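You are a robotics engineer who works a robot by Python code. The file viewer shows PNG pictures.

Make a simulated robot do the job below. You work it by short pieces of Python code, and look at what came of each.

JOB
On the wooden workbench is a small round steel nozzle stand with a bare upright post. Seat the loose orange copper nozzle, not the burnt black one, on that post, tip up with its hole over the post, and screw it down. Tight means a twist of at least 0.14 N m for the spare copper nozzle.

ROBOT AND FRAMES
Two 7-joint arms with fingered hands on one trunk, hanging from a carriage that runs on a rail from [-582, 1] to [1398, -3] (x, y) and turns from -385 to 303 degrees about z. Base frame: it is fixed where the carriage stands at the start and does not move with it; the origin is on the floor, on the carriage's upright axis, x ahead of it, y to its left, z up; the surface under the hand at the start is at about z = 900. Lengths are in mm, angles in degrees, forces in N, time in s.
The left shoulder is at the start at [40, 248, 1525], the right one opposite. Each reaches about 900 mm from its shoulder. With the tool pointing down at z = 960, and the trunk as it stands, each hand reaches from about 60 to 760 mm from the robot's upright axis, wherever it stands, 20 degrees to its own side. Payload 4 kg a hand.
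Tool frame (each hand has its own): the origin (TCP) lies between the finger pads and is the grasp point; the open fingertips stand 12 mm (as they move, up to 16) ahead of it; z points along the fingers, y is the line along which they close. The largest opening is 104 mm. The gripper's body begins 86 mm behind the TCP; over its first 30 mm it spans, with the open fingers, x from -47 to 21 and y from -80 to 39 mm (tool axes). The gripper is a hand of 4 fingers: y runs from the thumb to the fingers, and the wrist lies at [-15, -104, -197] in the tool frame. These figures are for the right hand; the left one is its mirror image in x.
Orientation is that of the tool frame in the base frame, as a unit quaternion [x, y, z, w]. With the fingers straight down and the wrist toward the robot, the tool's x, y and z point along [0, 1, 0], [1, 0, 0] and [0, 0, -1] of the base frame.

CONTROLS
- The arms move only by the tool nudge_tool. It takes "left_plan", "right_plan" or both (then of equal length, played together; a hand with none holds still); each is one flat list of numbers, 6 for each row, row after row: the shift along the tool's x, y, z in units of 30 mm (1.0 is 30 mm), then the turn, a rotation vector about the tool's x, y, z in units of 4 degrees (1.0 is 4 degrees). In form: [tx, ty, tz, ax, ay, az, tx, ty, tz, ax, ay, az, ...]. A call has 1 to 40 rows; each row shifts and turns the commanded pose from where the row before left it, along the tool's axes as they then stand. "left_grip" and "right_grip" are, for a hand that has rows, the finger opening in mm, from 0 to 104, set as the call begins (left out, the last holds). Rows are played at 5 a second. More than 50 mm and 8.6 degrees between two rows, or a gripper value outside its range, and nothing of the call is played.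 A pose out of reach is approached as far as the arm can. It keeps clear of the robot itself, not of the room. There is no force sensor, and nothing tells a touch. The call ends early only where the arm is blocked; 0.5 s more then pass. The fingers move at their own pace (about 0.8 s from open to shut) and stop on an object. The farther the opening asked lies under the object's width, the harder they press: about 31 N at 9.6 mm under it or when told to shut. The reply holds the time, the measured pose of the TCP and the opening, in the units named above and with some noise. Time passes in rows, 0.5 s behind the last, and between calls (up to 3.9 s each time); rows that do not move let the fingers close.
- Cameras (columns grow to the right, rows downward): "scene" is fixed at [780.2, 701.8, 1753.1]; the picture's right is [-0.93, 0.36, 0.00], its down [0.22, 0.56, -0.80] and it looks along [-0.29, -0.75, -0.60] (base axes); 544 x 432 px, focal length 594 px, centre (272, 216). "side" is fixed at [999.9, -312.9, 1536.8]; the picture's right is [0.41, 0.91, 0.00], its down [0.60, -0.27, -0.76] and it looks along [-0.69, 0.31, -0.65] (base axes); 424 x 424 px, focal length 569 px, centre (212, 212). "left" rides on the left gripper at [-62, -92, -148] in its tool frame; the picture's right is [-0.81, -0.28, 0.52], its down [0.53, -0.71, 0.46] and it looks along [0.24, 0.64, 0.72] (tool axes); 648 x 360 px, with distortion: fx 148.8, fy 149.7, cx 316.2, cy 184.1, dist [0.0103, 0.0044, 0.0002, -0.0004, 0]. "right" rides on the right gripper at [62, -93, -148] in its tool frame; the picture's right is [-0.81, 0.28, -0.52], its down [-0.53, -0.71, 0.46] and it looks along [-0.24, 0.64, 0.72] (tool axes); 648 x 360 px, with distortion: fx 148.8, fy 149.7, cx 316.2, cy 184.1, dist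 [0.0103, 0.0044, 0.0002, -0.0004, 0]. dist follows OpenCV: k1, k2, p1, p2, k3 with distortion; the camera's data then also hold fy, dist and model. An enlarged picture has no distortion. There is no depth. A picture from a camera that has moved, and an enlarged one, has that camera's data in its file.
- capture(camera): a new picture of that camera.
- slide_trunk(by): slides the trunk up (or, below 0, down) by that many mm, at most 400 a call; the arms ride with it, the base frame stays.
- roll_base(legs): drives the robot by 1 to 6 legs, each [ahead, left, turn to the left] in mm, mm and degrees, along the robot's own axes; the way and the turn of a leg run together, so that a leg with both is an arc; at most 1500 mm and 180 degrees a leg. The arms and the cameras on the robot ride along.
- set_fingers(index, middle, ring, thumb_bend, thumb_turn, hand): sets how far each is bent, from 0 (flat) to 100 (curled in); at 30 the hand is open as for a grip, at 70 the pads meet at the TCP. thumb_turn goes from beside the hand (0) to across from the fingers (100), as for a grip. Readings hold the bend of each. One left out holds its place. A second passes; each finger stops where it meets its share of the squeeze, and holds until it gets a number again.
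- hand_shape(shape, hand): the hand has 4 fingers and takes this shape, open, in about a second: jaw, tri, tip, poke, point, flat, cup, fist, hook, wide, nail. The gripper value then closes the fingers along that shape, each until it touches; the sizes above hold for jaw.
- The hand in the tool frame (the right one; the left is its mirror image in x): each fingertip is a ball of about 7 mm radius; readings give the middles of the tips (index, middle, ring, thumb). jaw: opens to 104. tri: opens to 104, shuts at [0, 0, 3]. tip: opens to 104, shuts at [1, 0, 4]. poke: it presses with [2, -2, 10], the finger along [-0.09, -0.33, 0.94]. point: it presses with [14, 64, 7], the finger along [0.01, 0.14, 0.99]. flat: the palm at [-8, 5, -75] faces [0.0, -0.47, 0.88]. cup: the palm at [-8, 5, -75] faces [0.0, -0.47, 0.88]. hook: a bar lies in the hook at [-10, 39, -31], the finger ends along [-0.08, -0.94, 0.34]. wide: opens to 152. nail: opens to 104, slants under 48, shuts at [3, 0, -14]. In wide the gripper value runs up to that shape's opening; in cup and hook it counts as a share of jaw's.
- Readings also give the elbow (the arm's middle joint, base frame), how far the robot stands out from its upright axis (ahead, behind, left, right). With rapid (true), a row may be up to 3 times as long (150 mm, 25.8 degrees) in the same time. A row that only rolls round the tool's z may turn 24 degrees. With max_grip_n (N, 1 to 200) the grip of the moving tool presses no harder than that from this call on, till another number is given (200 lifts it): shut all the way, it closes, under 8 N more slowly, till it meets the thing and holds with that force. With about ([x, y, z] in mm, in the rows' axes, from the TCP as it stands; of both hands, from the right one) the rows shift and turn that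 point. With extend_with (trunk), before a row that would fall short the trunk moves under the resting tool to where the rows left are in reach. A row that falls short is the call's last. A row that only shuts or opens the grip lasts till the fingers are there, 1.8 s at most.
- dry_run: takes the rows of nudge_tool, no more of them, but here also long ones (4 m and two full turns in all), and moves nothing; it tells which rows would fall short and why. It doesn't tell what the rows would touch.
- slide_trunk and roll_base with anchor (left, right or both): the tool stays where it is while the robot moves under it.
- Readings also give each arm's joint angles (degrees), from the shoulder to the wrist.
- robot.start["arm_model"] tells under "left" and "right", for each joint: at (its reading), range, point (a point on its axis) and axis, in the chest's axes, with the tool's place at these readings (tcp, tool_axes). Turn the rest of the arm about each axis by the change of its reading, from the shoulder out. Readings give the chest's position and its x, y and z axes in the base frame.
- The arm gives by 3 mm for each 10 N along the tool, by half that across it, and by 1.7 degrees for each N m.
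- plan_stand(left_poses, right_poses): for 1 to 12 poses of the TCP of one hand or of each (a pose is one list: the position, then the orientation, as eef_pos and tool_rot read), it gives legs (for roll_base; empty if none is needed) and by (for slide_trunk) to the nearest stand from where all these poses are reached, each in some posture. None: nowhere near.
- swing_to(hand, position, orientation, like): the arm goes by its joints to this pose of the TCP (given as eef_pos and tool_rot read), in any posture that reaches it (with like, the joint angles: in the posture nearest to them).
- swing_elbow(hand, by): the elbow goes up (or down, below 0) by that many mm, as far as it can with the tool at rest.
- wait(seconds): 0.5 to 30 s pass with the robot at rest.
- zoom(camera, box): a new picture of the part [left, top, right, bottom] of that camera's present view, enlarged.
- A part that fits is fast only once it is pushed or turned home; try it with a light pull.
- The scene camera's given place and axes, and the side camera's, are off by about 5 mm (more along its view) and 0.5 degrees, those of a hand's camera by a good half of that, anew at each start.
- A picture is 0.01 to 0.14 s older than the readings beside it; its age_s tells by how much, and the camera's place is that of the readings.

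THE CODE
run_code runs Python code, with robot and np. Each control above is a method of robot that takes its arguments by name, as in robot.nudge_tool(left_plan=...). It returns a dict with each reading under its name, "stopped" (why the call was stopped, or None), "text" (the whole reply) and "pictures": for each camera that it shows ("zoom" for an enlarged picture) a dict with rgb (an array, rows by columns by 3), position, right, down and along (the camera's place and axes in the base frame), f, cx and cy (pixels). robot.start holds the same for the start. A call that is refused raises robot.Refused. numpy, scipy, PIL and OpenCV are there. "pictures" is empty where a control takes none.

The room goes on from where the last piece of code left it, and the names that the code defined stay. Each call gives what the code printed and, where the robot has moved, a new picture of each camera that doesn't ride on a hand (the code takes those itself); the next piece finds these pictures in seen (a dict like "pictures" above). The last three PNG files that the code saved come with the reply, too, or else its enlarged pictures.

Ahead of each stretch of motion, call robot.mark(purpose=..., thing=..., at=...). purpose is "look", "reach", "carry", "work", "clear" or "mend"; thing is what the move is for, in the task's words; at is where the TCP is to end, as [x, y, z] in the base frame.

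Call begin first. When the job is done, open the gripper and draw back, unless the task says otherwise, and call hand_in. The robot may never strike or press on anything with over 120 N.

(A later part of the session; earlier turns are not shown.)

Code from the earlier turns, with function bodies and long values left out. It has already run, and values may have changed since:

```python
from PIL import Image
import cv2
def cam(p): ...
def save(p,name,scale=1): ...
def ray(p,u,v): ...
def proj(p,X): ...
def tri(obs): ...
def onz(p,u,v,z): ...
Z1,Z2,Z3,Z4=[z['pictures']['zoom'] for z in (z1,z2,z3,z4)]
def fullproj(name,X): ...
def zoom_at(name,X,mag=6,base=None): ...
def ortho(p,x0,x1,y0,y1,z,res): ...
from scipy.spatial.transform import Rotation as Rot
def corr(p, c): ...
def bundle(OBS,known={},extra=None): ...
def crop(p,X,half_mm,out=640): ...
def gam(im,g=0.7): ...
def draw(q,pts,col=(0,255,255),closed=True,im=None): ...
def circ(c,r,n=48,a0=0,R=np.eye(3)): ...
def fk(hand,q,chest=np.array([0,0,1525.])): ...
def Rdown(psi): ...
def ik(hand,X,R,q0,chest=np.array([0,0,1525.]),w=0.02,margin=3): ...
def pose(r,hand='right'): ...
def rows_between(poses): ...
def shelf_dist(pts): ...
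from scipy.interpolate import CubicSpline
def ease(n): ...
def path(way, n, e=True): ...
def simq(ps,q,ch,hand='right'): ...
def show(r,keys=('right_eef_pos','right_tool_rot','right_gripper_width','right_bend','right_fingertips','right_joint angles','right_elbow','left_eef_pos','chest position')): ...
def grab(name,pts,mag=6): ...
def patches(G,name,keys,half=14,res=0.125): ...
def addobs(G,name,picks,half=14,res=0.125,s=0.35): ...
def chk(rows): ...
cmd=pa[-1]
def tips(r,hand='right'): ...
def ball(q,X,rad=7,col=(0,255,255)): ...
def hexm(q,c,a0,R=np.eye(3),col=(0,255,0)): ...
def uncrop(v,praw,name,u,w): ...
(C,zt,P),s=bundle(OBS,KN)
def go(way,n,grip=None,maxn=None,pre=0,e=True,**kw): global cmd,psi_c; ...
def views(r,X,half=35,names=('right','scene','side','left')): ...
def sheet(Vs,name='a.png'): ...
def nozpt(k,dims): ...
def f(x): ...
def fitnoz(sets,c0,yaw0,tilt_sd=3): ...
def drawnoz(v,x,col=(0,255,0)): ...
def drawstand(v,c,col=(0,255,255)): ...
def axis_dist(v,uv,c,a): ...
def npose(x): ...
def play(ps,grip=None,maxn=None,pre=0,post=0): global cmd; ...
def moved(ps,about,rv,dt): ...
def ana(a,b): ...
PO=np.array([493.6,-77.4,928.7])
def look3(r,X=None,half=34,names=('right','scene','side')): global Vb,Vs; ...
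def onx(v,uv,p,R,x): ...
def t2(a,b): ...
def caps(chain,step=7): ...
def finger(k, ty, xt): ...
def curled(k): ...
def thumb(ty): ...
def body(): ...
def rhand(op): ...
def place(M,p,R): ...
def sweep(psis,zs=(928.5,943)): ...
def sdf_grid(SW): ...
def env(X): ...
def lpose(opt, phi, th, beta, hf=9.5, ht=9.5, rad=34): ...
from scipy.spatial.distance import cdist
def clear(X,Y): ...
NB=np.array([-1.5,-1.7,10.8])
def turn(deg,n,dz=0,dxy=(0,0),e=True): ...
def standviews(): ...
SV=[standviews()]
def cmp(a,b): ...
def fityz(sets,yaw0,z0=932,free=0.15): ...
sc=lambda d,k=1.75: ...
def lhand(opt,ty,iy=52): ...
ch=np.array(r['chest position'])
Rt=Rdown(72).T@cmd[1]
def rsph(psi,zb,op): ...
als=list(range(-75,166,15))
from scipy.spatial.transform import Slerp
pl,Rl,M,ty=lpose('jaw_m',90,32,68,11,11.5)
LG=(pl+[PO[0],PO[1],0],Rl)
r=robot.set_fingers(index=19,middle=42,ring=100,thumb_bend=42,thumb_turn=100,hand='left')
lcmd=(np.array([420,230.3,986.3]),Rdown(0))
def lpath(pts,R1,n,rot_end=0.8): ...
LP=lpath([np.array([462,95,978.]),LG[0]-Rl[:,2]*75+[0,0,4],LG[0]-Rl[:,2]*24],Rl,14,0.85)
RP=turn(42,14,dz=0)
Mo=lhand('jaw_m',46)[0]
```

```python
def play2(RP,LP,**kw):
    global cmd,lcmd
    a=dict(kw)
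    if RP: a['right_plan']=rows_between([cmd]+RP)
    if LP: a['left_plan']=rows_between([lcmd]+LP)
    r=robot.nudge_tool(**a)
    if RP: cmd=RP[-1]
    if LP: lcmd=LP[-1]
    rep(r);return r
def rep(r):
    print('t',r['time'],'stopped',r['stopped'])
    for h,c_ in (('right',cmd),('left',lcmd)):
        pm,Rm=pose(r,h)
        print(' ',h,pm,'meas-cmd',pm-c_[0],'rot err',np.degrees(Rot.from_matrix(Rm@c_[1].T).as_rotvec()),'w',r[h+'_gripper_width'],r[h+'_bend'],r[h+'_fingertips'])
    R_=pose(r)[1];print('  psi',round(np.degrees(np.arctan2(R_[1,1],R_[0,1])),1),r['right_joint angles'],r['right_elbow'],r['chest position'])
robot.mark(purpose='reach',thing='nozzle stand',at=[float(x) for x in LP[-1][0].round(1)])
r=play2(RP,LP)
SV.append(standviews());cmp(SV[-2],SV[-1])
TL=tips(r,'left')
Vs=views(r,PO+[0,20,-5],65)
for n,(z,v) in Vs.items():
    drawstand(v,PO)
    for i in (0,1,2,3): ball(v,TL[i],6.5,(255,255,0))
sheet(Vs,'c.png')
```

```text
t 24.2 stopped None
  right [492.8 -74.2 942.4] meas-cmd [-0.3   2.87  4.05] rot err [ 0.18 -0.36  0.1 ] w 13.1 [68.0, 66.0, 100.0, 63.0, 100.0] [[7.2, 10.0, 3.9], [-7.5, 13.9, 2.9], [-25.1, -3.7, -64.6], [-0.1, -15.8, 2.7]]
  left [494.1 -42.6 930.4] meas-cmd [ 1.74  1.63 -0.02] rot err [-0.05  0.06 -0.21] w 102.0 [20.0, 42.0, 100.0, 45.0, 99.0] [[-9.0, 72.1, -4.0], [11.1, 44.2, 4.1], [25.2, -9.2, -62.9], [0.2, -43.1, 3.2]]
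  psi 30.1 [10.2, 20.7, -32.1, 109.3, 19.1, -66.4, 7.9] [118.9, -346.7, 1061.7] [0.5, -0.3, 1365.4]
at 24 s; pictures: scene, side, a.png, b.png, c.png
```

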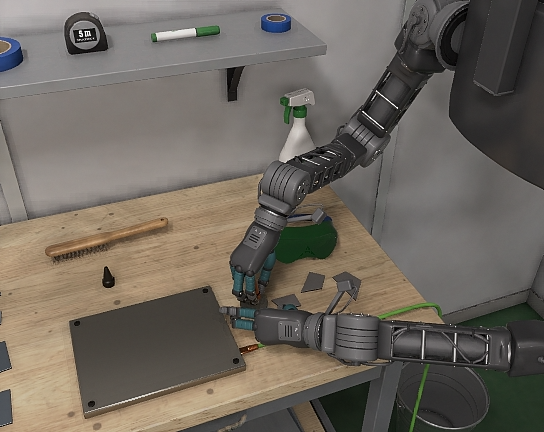

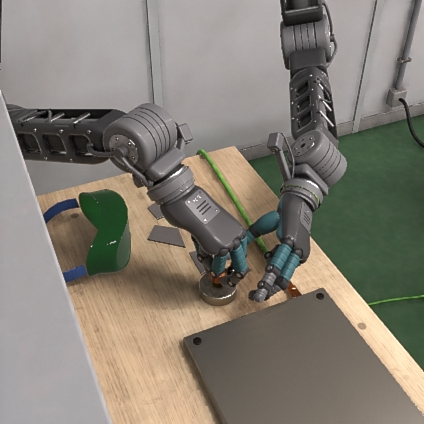

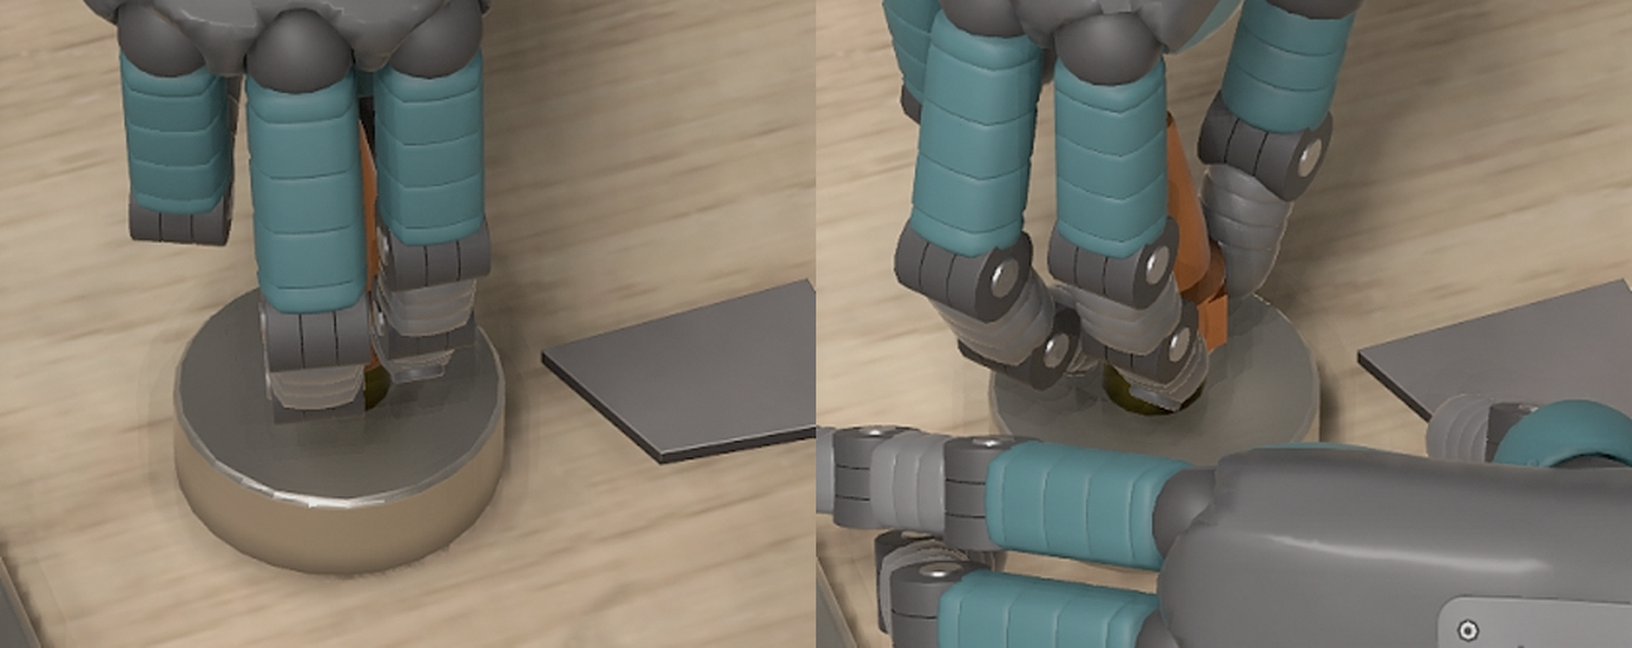

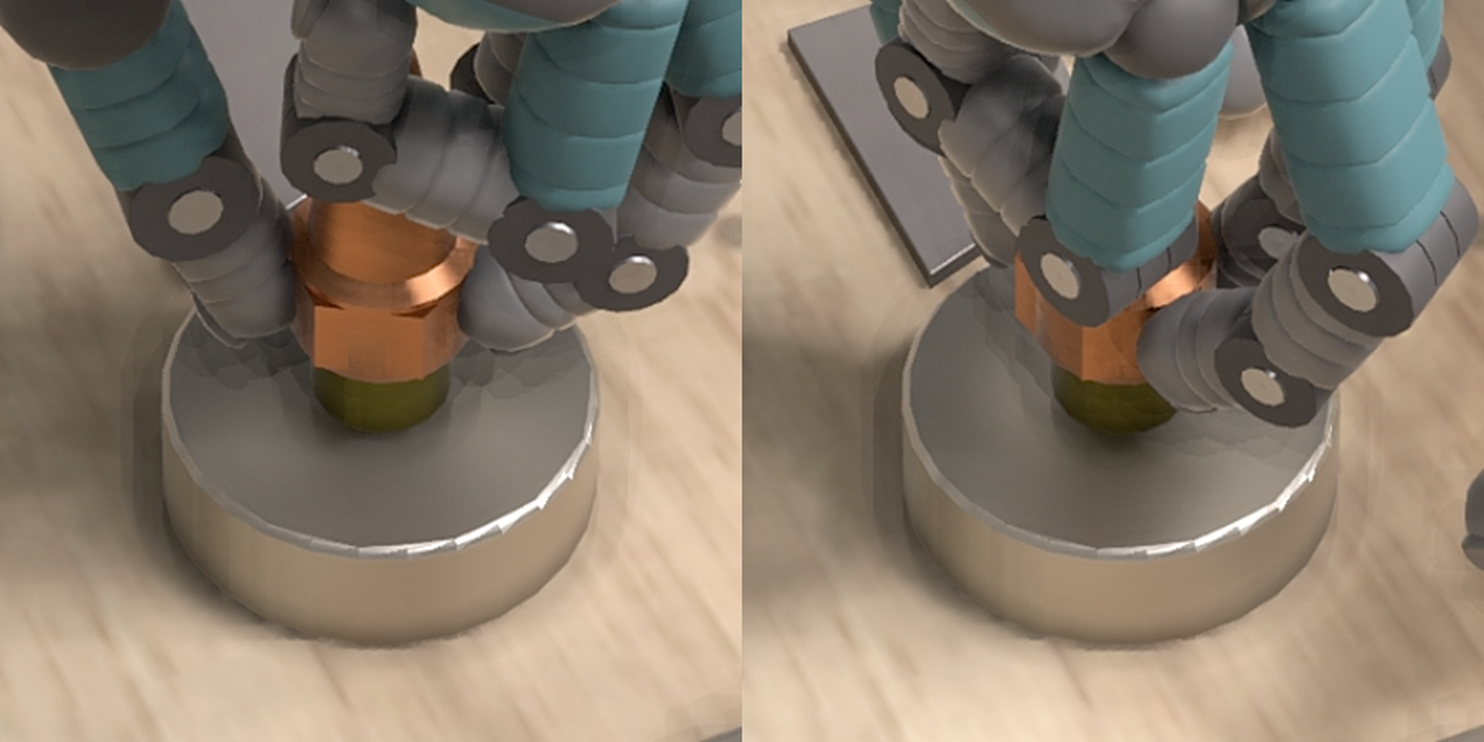

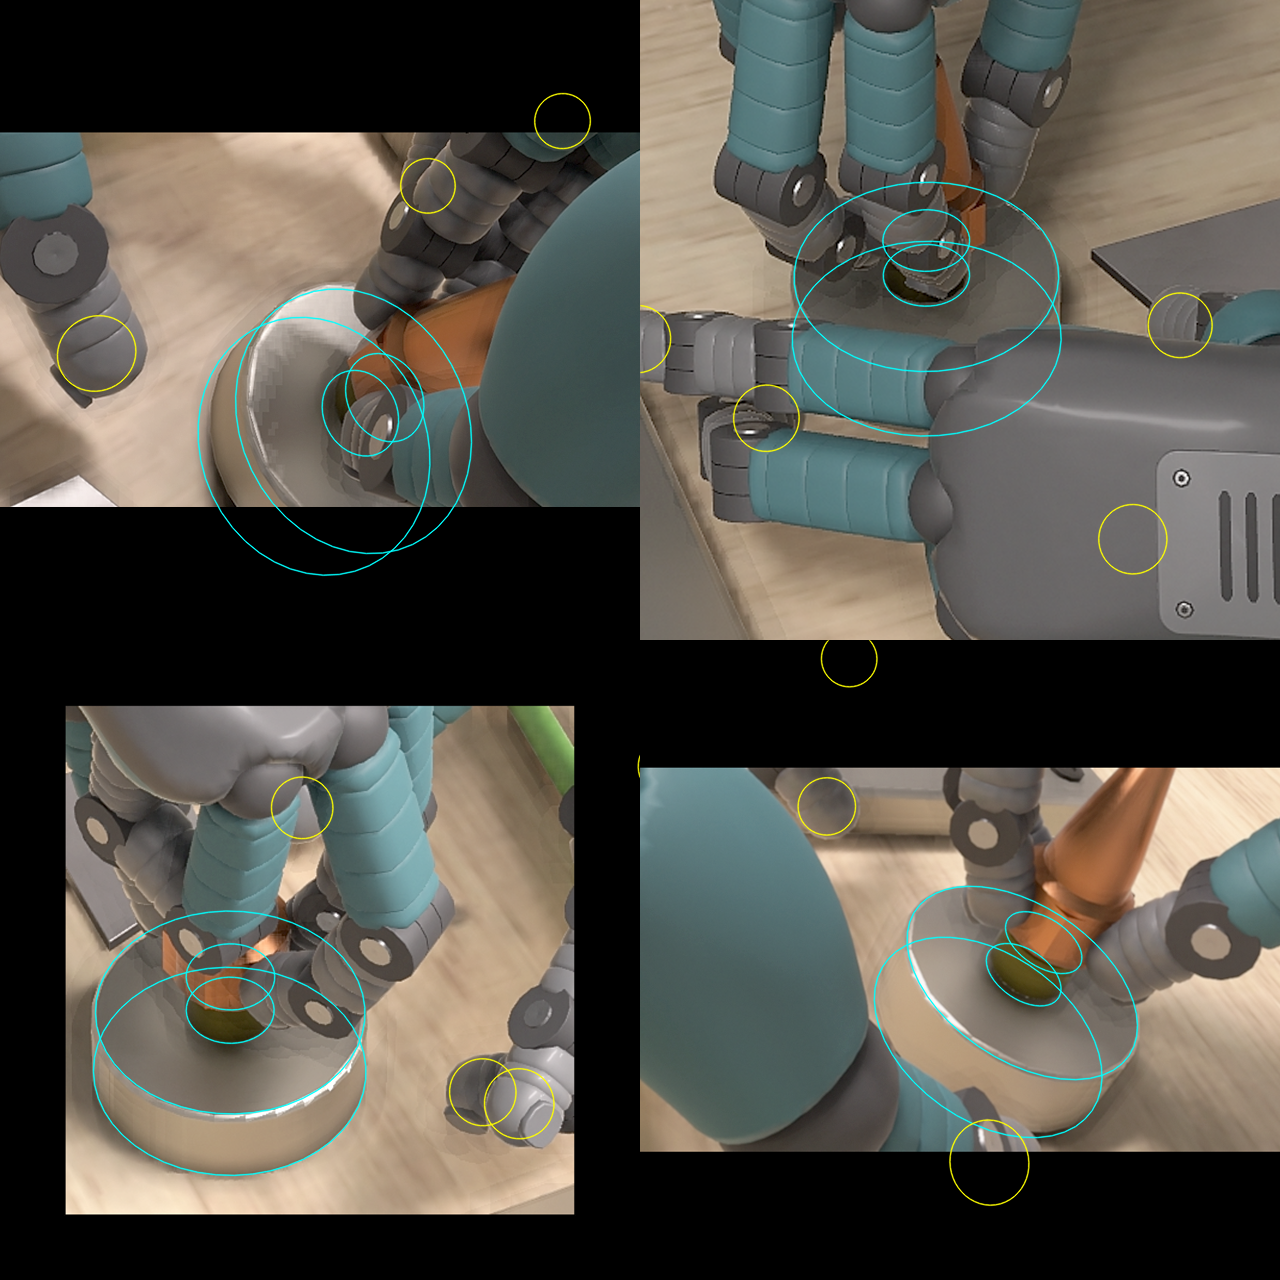

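```python
LG2=(LG[0]+[-1.2,-1.0,0],LG[1])
robot.mark(purpose='reach',thing='nozzle stand',at=[float(x) for x in LG[0].round(1)])
r=play2(None,[(lcmd[0]+(LG2[0]-lcmd[0])*t,LG2[1]) for t in (0.3,0.65,0.9,1)])
TL=tips(r,'left');print(TL-[PO[0],PO[1],900])
def views2(X,half,mags={'right':4,'scene':6,'side':4.5,'left':4}):
    out={}
    for n,m in mags.items():
        b=robot.capture(camera=n)['pictures'][n]
        z=zoom_at(n,X,m,corr(b,C[n]));out[n]=(z,crop(corr(z,C[n]),X,half))
        out[n][1]['rgb']=gam(out[n][1]['rgb'],.7)
    return out
Vs=views2(PO+[0,15,-5],65)
for n,(z,v) in Vs.items():
    for i in (1,3): ball(v,TL[i],6.5,(255,255,0))
sheet(Vs,'c.png')
```

```text
t 25.4 stopped None
  right [492.7 -74.4 942.3] meas-cmd [-0.4   2.67  3.95] rot err [ 0.18 -0.36  0.1 ] w 13.1 [68.0, 65.0, 100.0, 63.0, 100.0] [[7.2, 10.0, 3.9], [-7.5, 13.9, 2.9], [-25.1, -3.7, -64.6], [-0.1, -15.8, 2.7]]
  left [492.8 -64.9 918.2] meas-cmd [1.36 0.68 0.5 ] rot err [ 0.01  0.17 -0.35] w 102.0 [20.0, 42.0, 100.0, 45.0, 98.0] [[-9.0, 72.1, -4.0], [11.1, 44.2, 4.1], [25.2, -9.2, -62.9], [0.2, -43.1, 3.2]]
  psi 30.1 [10.1, 20.6, -32.1, 109.3, 19.0, -66.3, 7.9] [118.9, -346.7, 1061.7] [0.5, -0.5, 1365.7]
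[[ 68.73   5.03  38.33]
 [ 44.66  11.06  13.18]
 [ -5.93  79.8   29.15]
 [-43.23  13.57  10.07]]
at 25 s; pictures: scene, side, c.png
```

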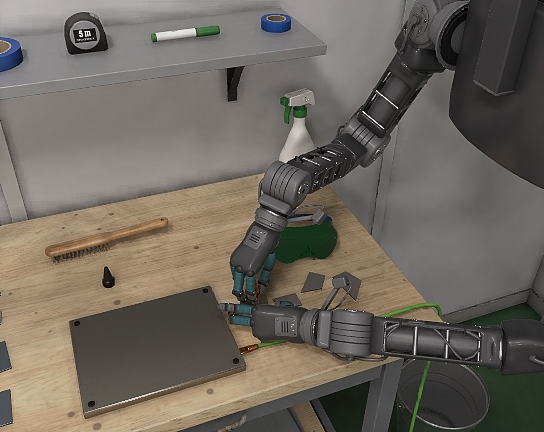

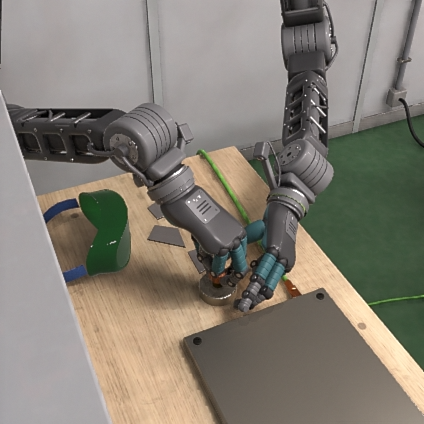

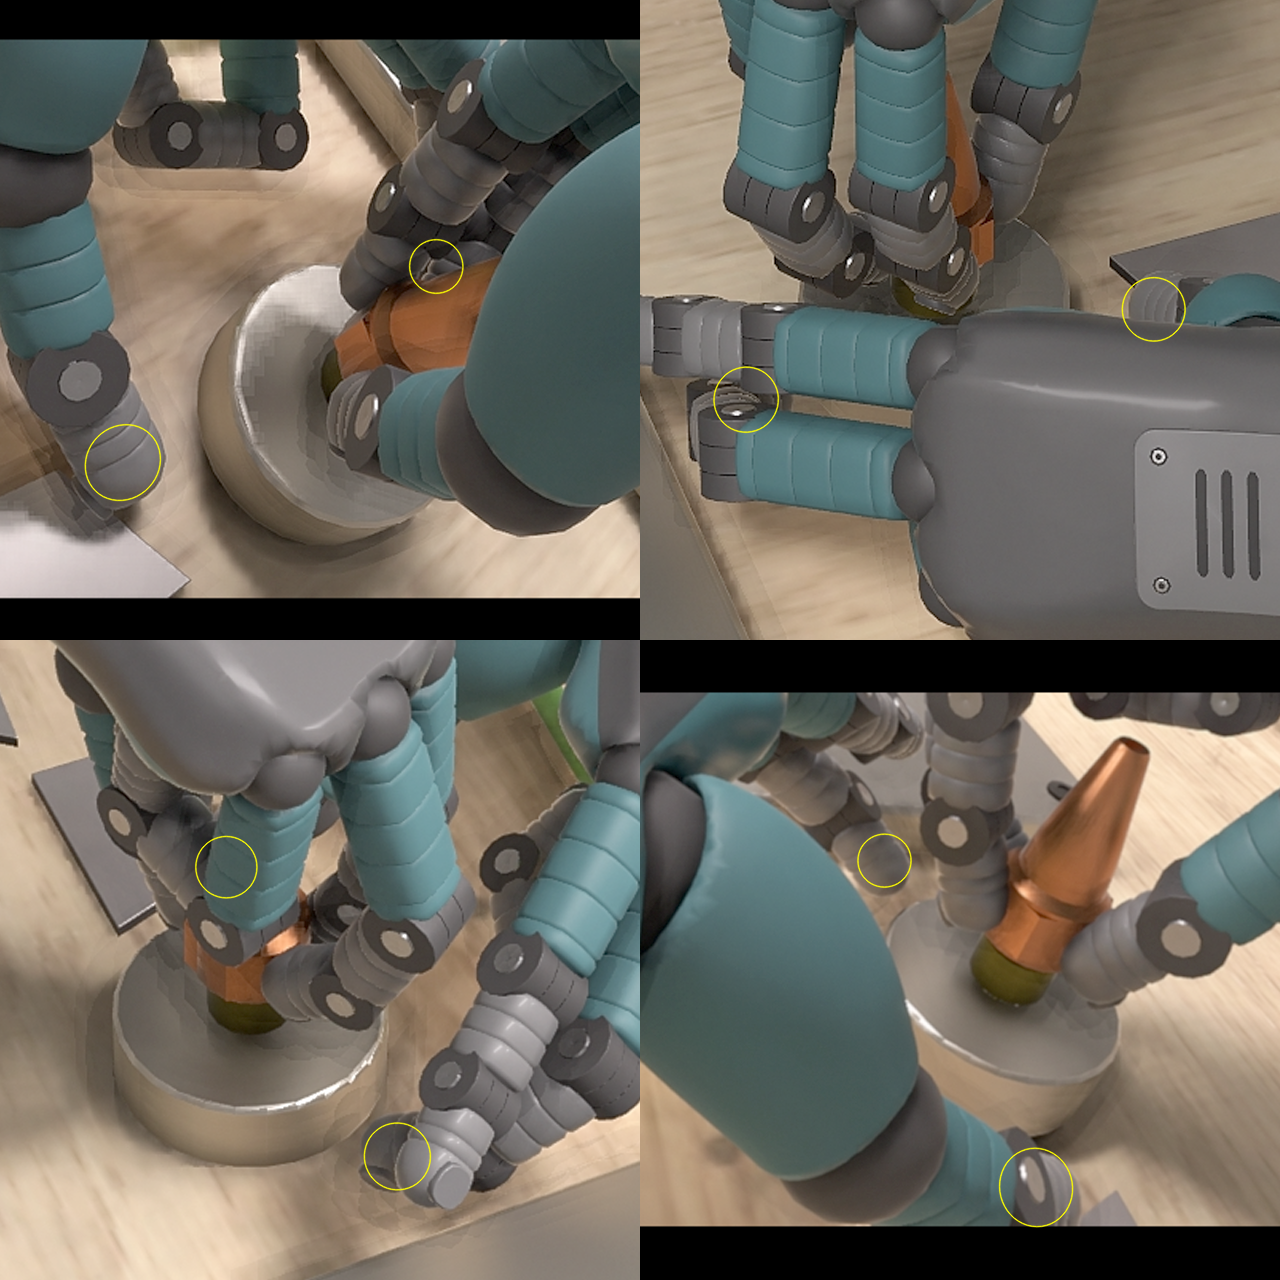

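```python
robot.mark(purpose='work',thing='nozzle stand (hold it still)',at=[float(x) for x in LG[0].round(1)])
r=robot.set_fingers(middle=63,thumb_bend=63,hand='left');rep(r)
TL=tips(r,'left');print(TL-[PO[0],PO[1],900])
SV.append(standviews());cmp(SV[-2],SV[-1])
Vs=views2(PO+[0,8,-2],50)
sheet(Vs,'c.png')
```

```text
t 26.5 stopped None
  right [493.2 -75.4 941.8] meas-cmd [0.1  1.67 3.45] rot err [-0.03 -0.5  -0.07] w 12.8 [68.0, 65.0, 100.0, 64.0, 100.0] [[8.8, 8.9, 4.6], [-9.8, 14.6, 4.1], [-25.1, -3.7, -64.6], [-1.4, -15.8, 2.5]]
  left [487.5 -63.2 917.8] meas-cmd [-3.94  2.38  0.1 ] rot err [ 0.18 -0.02 -0.33] w 81.0 [20.0, 47.0, 100.0, 65.0, 100.0] [[-9.0, 72.1, -4.0], [12.9, 35.4, 7.4], [25.2, -9.2, -62.9], [0.8, -22.8, 5.0]]
  psi 29.9 [10.2, 20.7, -32.0, 109.2, 18.9, -66.2, 7.9] [118.3, -347.9, 1066.0] [-0.0, -0.3, 1365.7]
[[ 63.37   6.7   38.13]
 [ 31.04  11.7    8.37]
 [-11.29  81.47  28.93]
 [-28.39  12.34  11.09]]
at 27 s; pictures: scene, side, a.png, b.png, c.png
```

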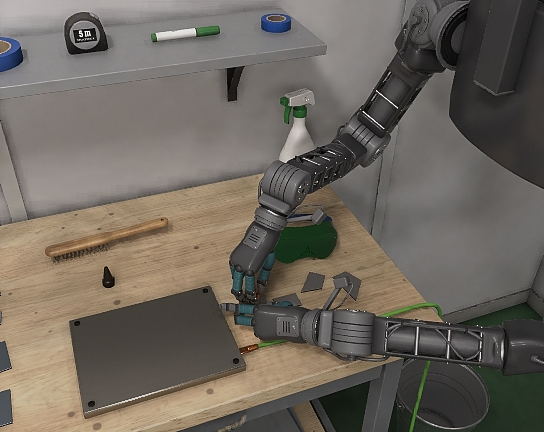

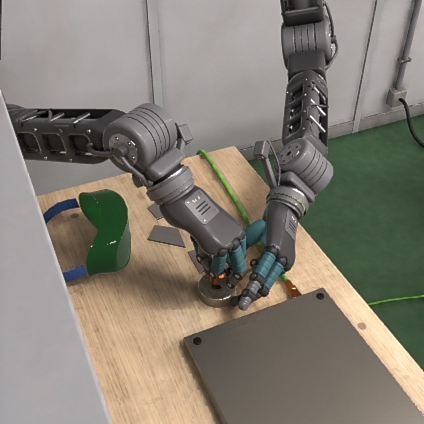

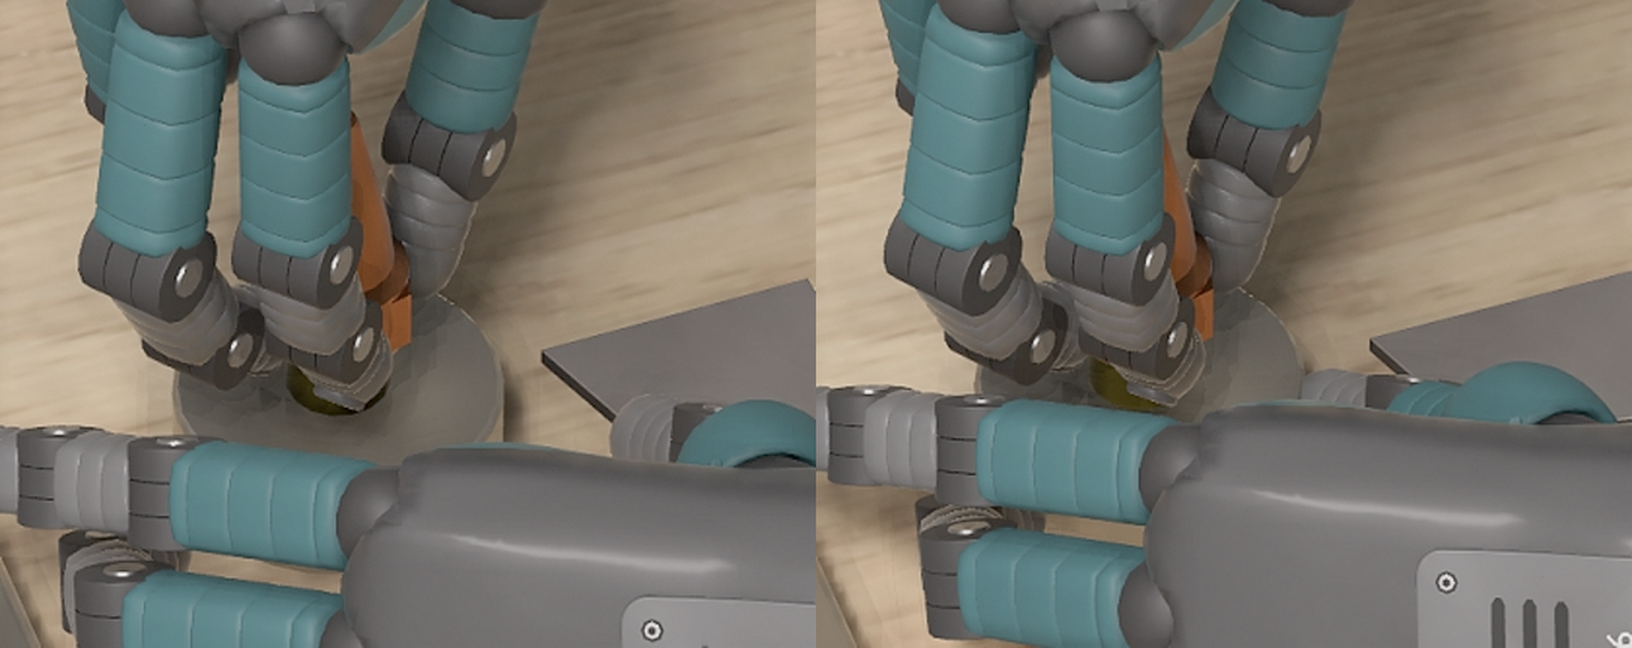

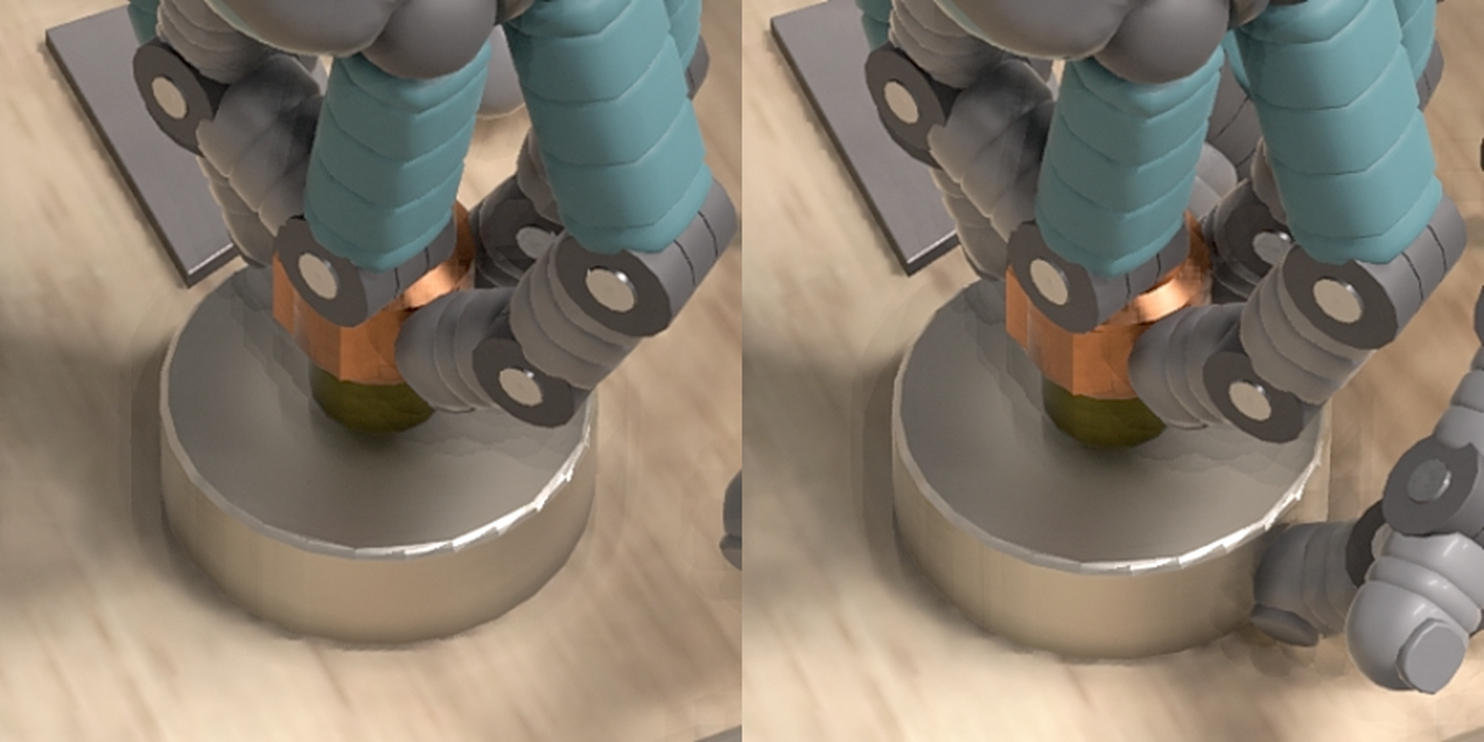

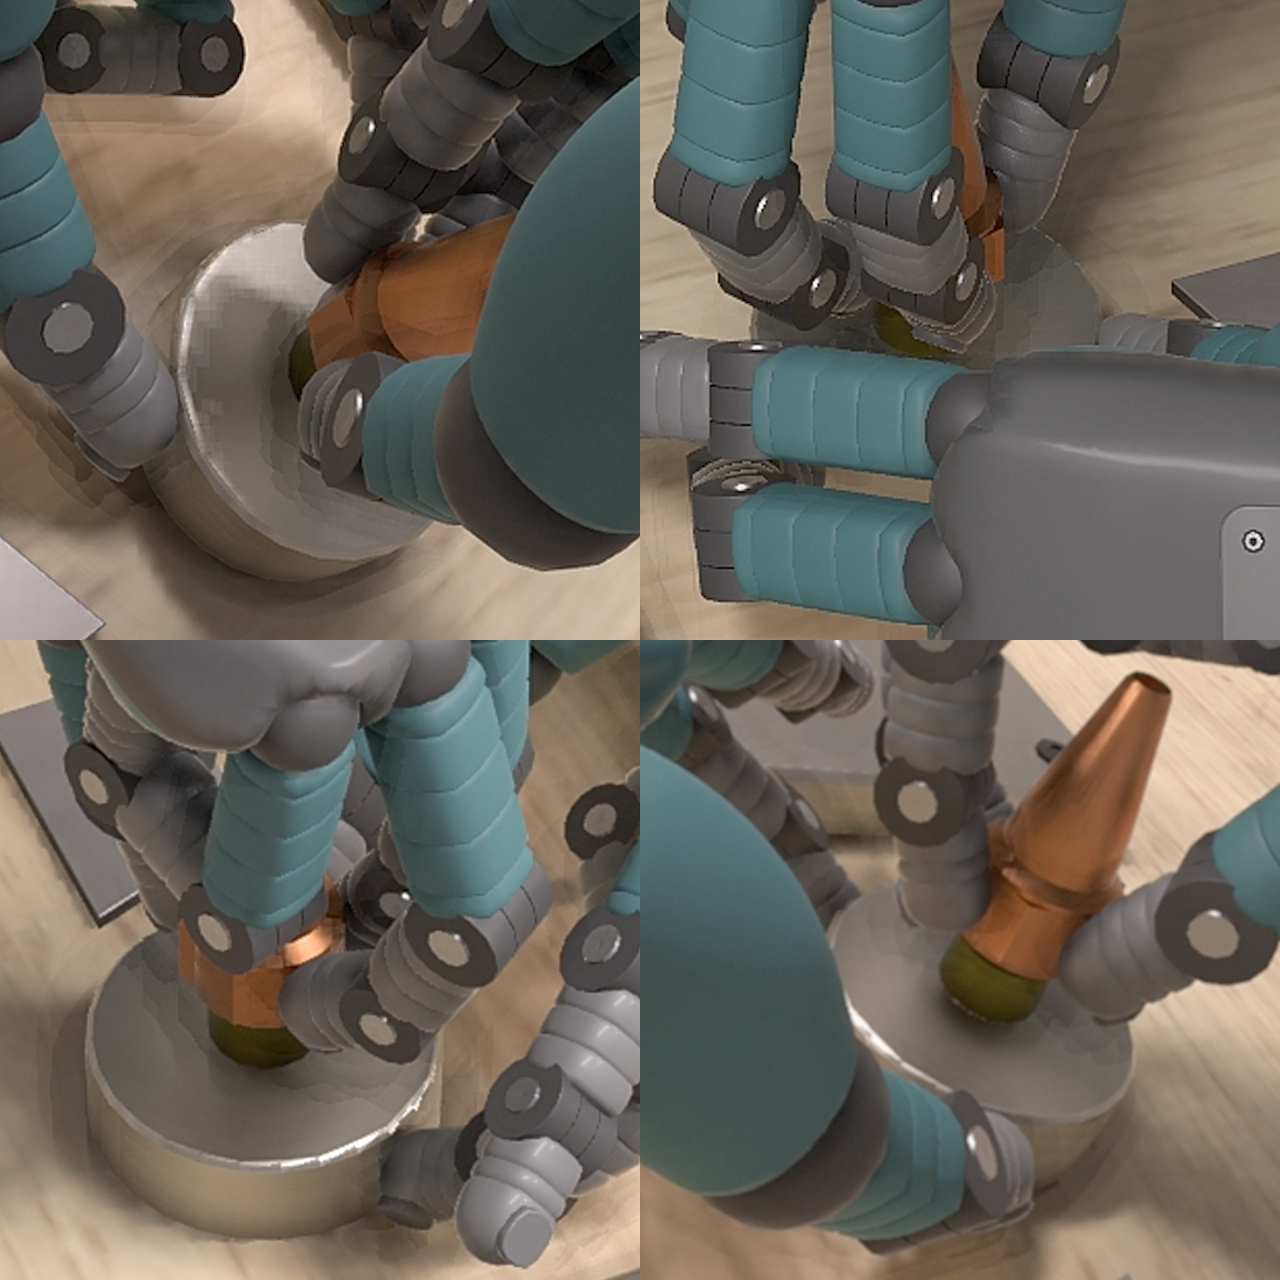

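```python
PO=np.array([495.1,-79.7,928.7])
n=14
RP=turn(90,n,dz=-0.3)
sh=np.array([1.3,-2.0,0])
RP=[(a+sh*min(1,(i+1)/3),b) for i,(a,b) in enumerate(RP)]
LP=[(lcmd[0]+np.array([-4.2,0.3,0.3])*min(1,(i+1)/3),lcmd[1]) for i in range(n)]
print(chk(rows_between([cmd]+RP)))
d=robot.dry_run(left_plan=rows_between([lcmd]+LP),right_plan=rows_between([cmd]+RP));print(d['text'])
def lmodel(r):
    ft=np.array(r['left_fingertips']);pm,Rm=pose(r,'left')
    F=finger('i',ft[0,1],8)+finger('m',ft[1,1],-12)+curled('r');M=np.array(F+thumb(ft[3,1])+body());M[:,0]*=-1
    return place(M,pm,Rm)
XL=lmodel(r)
print([round(clear(XL,place(rhand(0),a+[1,1.5,3.5],b))) for a,b in RP])
ax=cmd[0]+cmd[1]@NB
print([(30-a,round(clear(XL,place(rhand(9),moved(cmd,ax,[0,0,-a],sh+[1,1.5,1])[0],moved(cmd,ax,[0,0,-a],sh)[1])))) for a in range(-120,121,15)])
```

```text
(np.float64(0.9672047320199939), np.float64(8.002915451895044))
every row is in reach
left fingertips at the last pose, as now bent (base frame): [[556.0, -72.0, 937.0], [523.0, -68.0, 907.0], [480.0, 2.0, 928.0], [464.0, -67.0, 910.0]]
right fingertips at the last pose, as now bent (base frame): [[508.0, -84.0, 934.0], [494.0, -98.0, 934.0], [470.0, -88.0, 1002.0], [486.0, -68.0, 934.0]]
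[8, 10, 12, 13, 14, 16, 17, 17, 17, 18, 18, 19, 20, 20]
[(150, 9), (135, 10), (120, 10), (105, 11), (90, 8), (75, 3), (60, 2), (45, 5), (30, 6), (15, 9), (0, 11), (-15, 11), (-30, 9), (-45, 10), (-60, 14), (-75, 18), (-90, 18)]
at 27 s; pictures: scene, side
```

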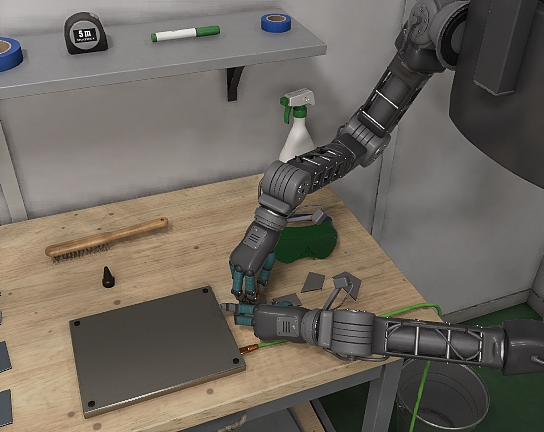

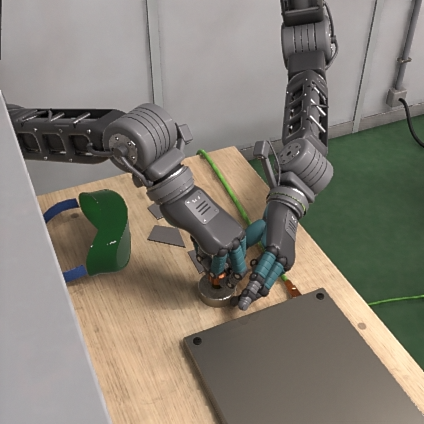

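```python
robot.mark(purpose='work',thing='orange copper nozzle',at=[495,-80,941])
r=play2(RP,LP)
SV.append(standviews());cmp(SV[-2],SV[-1])
Vs=views2(PO+[0,4,2],45)
sheet(Vs,'c.png')
```

```text
t 29.7 stopped None
  right [495.  -83.3 940.7] meas-cmd [-0.85 -2.    2.65] rot err [-0.17 -0.05  0.27] w 12.7 [69.0, 64.0, 100.0, 64.0, 100.0] [[8.8, 8.9, 4.6], [-9.3, 14.9, 4.2], [-25.1, -3.7, -64.6], [-0.5, -15.1, 3.0]]
  left [490.3 -64.1 918.1] meas-cmd [3.06 1.18 0.1 ] rot err [ 0.04 -0.11 -0.01] w 85.1 [20.0, 54.0, 100.0, 50.0, 98.0] [[-9.0, 72.1, -4.0], [13.4, 26.2, 6.0], [25.2, -9.2, -62.9], [-5.7, -27.7, 0.9]]
  psi -59.7 [18.3, -1.3, -40.4, 91.5, -30.2, -109.7, 89.1] [165.1, -220.9, 1064.2] [0.5, -0.9, 1365.2]
at 30 s; pictures: scene, side, a.png, b.png, c.png
```

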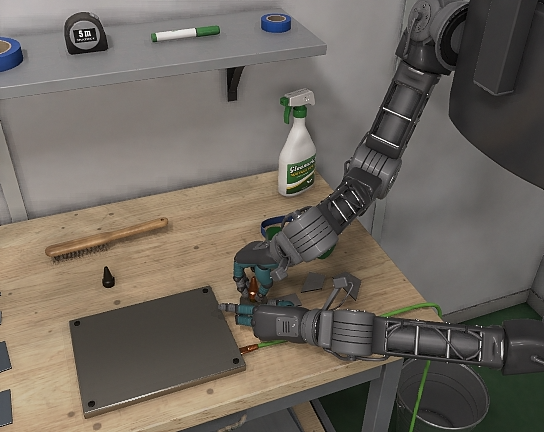

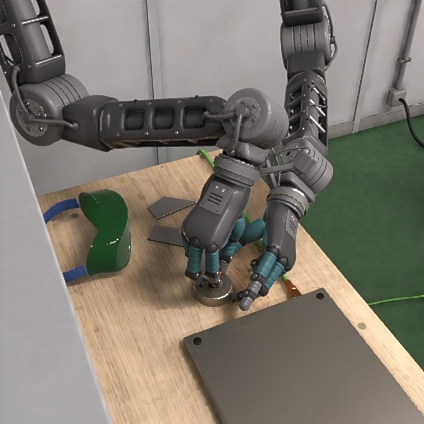

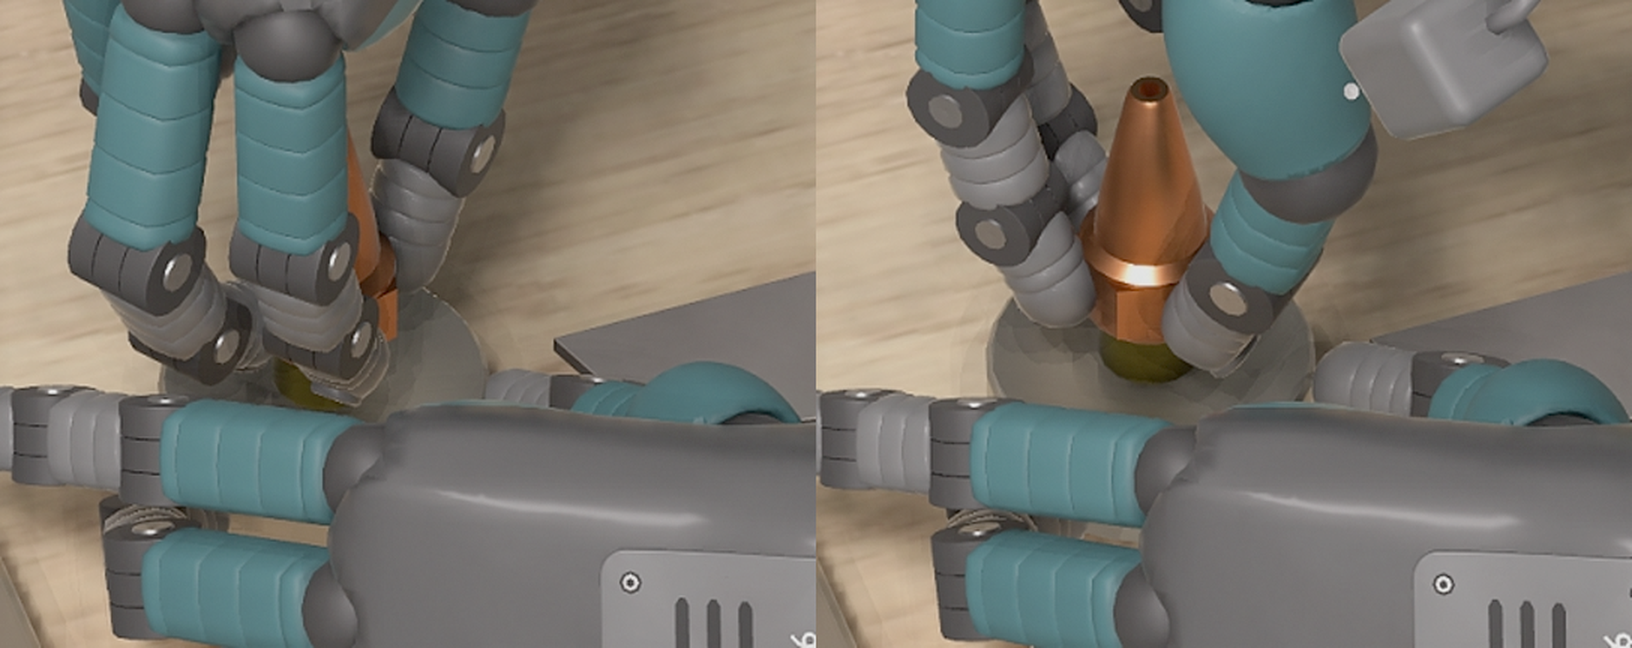

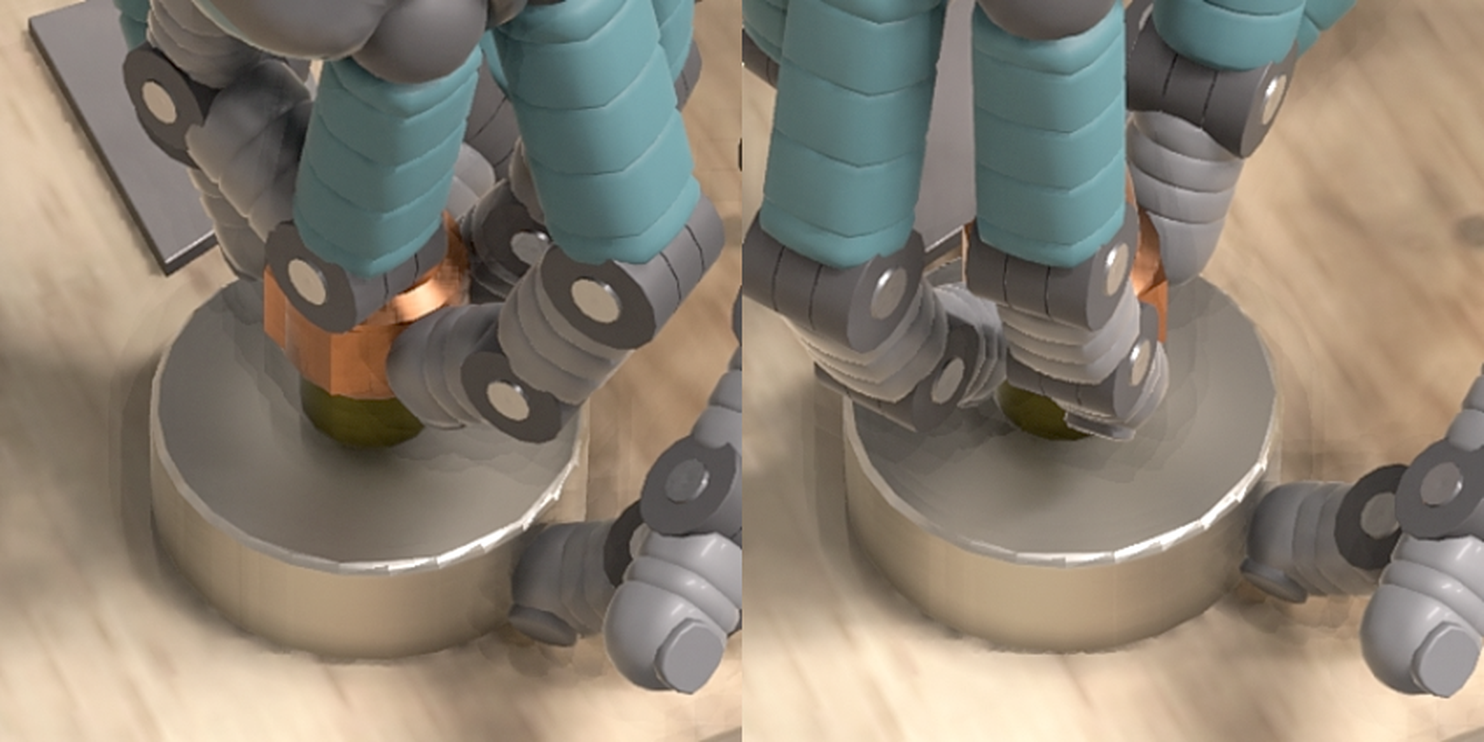

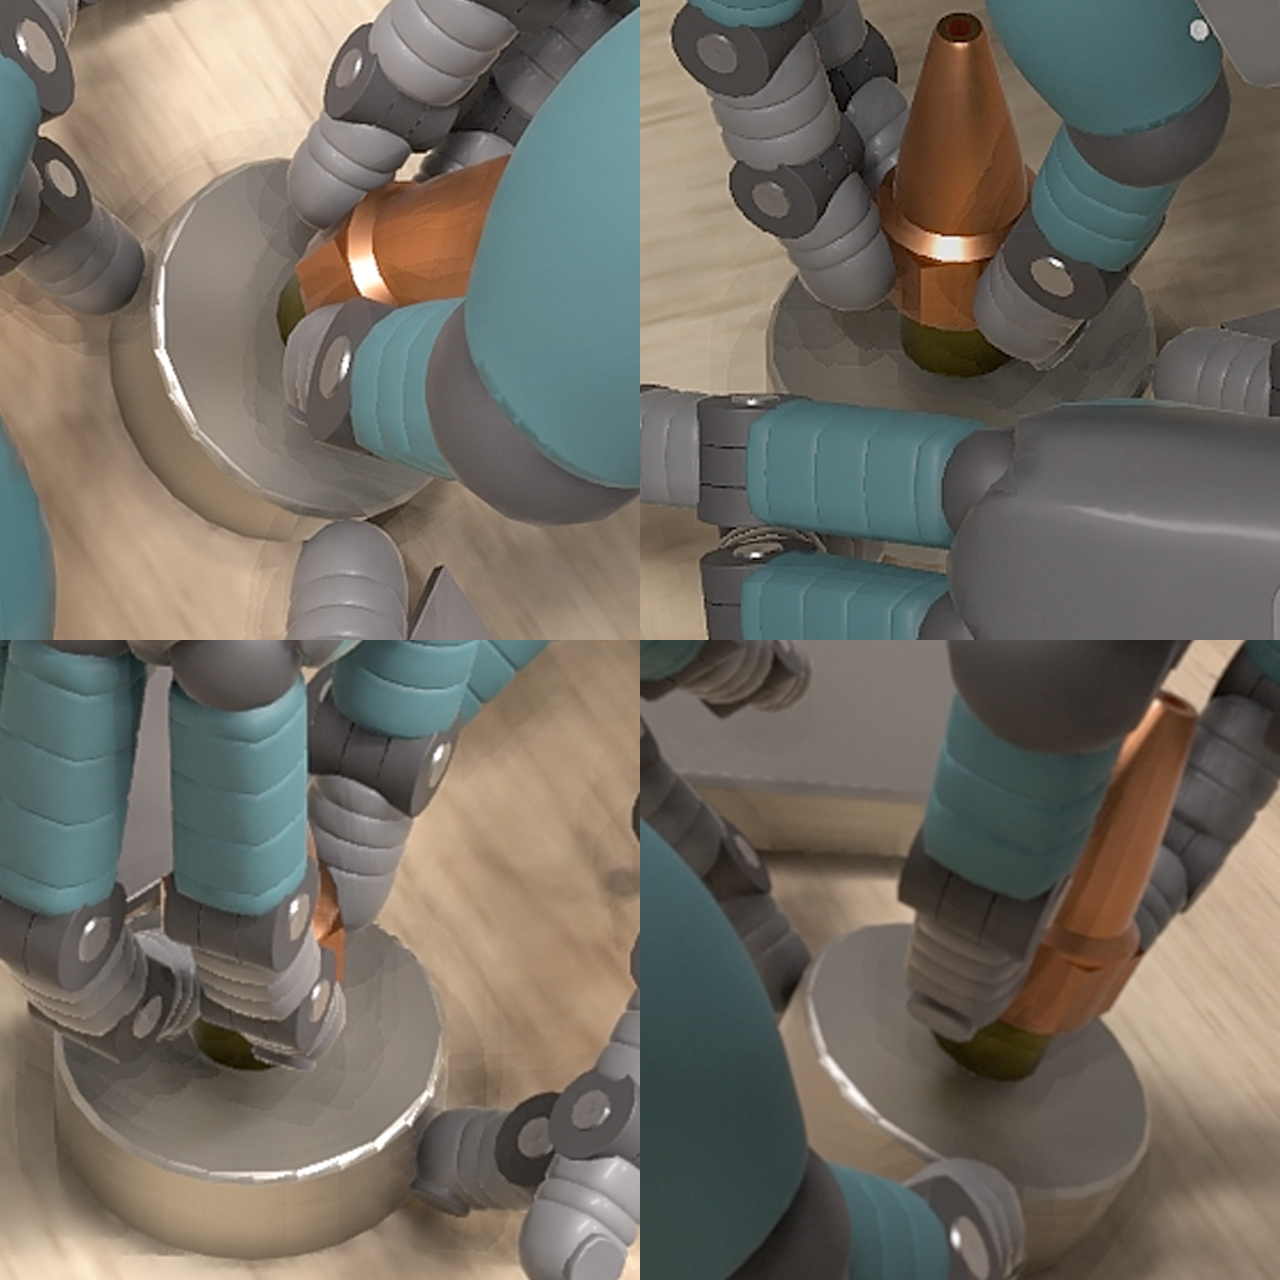

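```python
from scipy.ndimage import map_coordinates, gaussian_filter
def fitstand(Zs,c0,angs=(-115,25)):
    v=corr(Zs,C['side']);g=gaussian_filter(cv2.cvtColor(Zs['rgb'],cv2.COLOR_RGB2GRAY).astype(float),0.8)
    a=np.radians(np.arange(*angs,2.))
    def ring(c,rad,z): 
        uv=proj(v,np.c_[c[0]+rad*np.cos(a),c[1]+rad*np.sin(a),np.full(len(a),z)]);return map_coordinates(g,[uv[:,1]-.5,uv[:,0]-.5],order=1)
    best=[]
    for dx in np.arange(-3,3.01,.15):
        for dy in np.arange(-3,3.01,.15):
            c=c0[:2]+[dx,dy]
            s=np.mean(np.sqrt(np.clip(ring(c,27.4,917.3)-ring(c,26.1,917.7),0,None)))+np.mean(np.sqrt(np.clip(ring(c,28.6,899.7)-ring(c,27.3,899.7),0,None)))
            best.append((s,*c))
    return np.array(max(best)[1:])
def unwrap(Zs,c):
    v=corr(Zs,C['side']);A,Rr=np.meshgrid(np.radians(np.arange(-130,80,.15)),np.arange(23.5,30,.06))
    uv=proj(v,np.c_[(c[0]+Rr*np.cos(A)).ravel(),(c[1]+Rr*np.sin(A)).ravel(),np.full(A.size,917.6)])
    im=cv2.remap(Zs['rgb'],(uv[:,0]-.5).reshape(A.shape).astype(np.float32),(uv[:,1]-.5).reshape(A.shape).astype(np.float32),cv2.INTER_CUBIC)
    im=gam(im).copy()
    for d in range(-120,80,20): cv2.line(im,(int((d+130)/.15),0),(int((d+130)/.15),8),(255,0,0),1)
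    return im
SC=[fitstand(Z3,np.array([492.1,-78.3]))]+[fitstand(s_[1],np.array(c_)) for s_,c_ in zip(SV,[(493.6,-77.4)]*3+[(495,-79.7),(491.8,-85)])]
print(SC)
Image.fromarray(np.vstack([unwrap(z,c) for z,c in zip([Z3]+[s_[1] for s_ in SV],SC)])).save('a.png')
print(r['text'])
```

```text
[array([492.25, -78.6 ]), array([493.75, -77.85]), array([493.75, -78.  ]), array([493.9 , -78.15]), array([495.6, -80.3]), array([491.8, -85.3])]
time: 29.7
left_eef_pos: [490.3, -64.1, 918.1]
left_tool_rot: [0.667, 0.566, -0.308, 0.374]
left_gripper_width: 85.1
left_shape: fingers
left_bend: [20.0, 54.0, 100.0, 50.0, 98.0]
left_fingertips: [[-9.0, 72.1, -4.0], [13.4, 26.2, 6.0], [25.2, -9.2, -62.9], [-5.7, -27.7, 0.9]]
left_joint angles: [4.0, 12.4, -33.2, 89.8, 58.8, -23.5, 12.4]
left_elbow: [90.7, 304.0, 1044.7]
right_eef_pos: [495.0, -83.3, 940.7]
right_tool_rot: [0.965, 0.261, 0.01, 0.02]
right_gripper_width: 12.7
right_shape: tri
right_bend: [69.0, 64.0, 100.0, 64.0, 100.0]
right_fingertips: [[8.8, 8.9, 4.6], [-9.3, 14.9, 4.2], [-25.1, -3.7, -64.6], [-0.5, -15.1, 3.0]]
right_joint angles: [18.3, -1.3, -40.4, 91.5, -30.2, -109.7, 89.1]
right_elbow: [165.1, -220.9, 1064.2]
left joints allow a turn about the tool's z of: [0.0, -20.0]
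right joints allow a turn about the tool's z of: [10.0, -290.0]
trunk travel left (down, up): [-487.0, 276.0]
robot x, y, heading: [-2.5, 1.5, -0.1]
stands out: [571.0, 94.0, 376.0, 316.0]
chest position: [0.5, -0.9, 1365.2]
chest axes: [[1.0, 0.0, 0.0006], [0.0, 1.0, -0.0003], [-0.0006, 0.0003, 1.0]]
at 30 s; pictures: a.png
```

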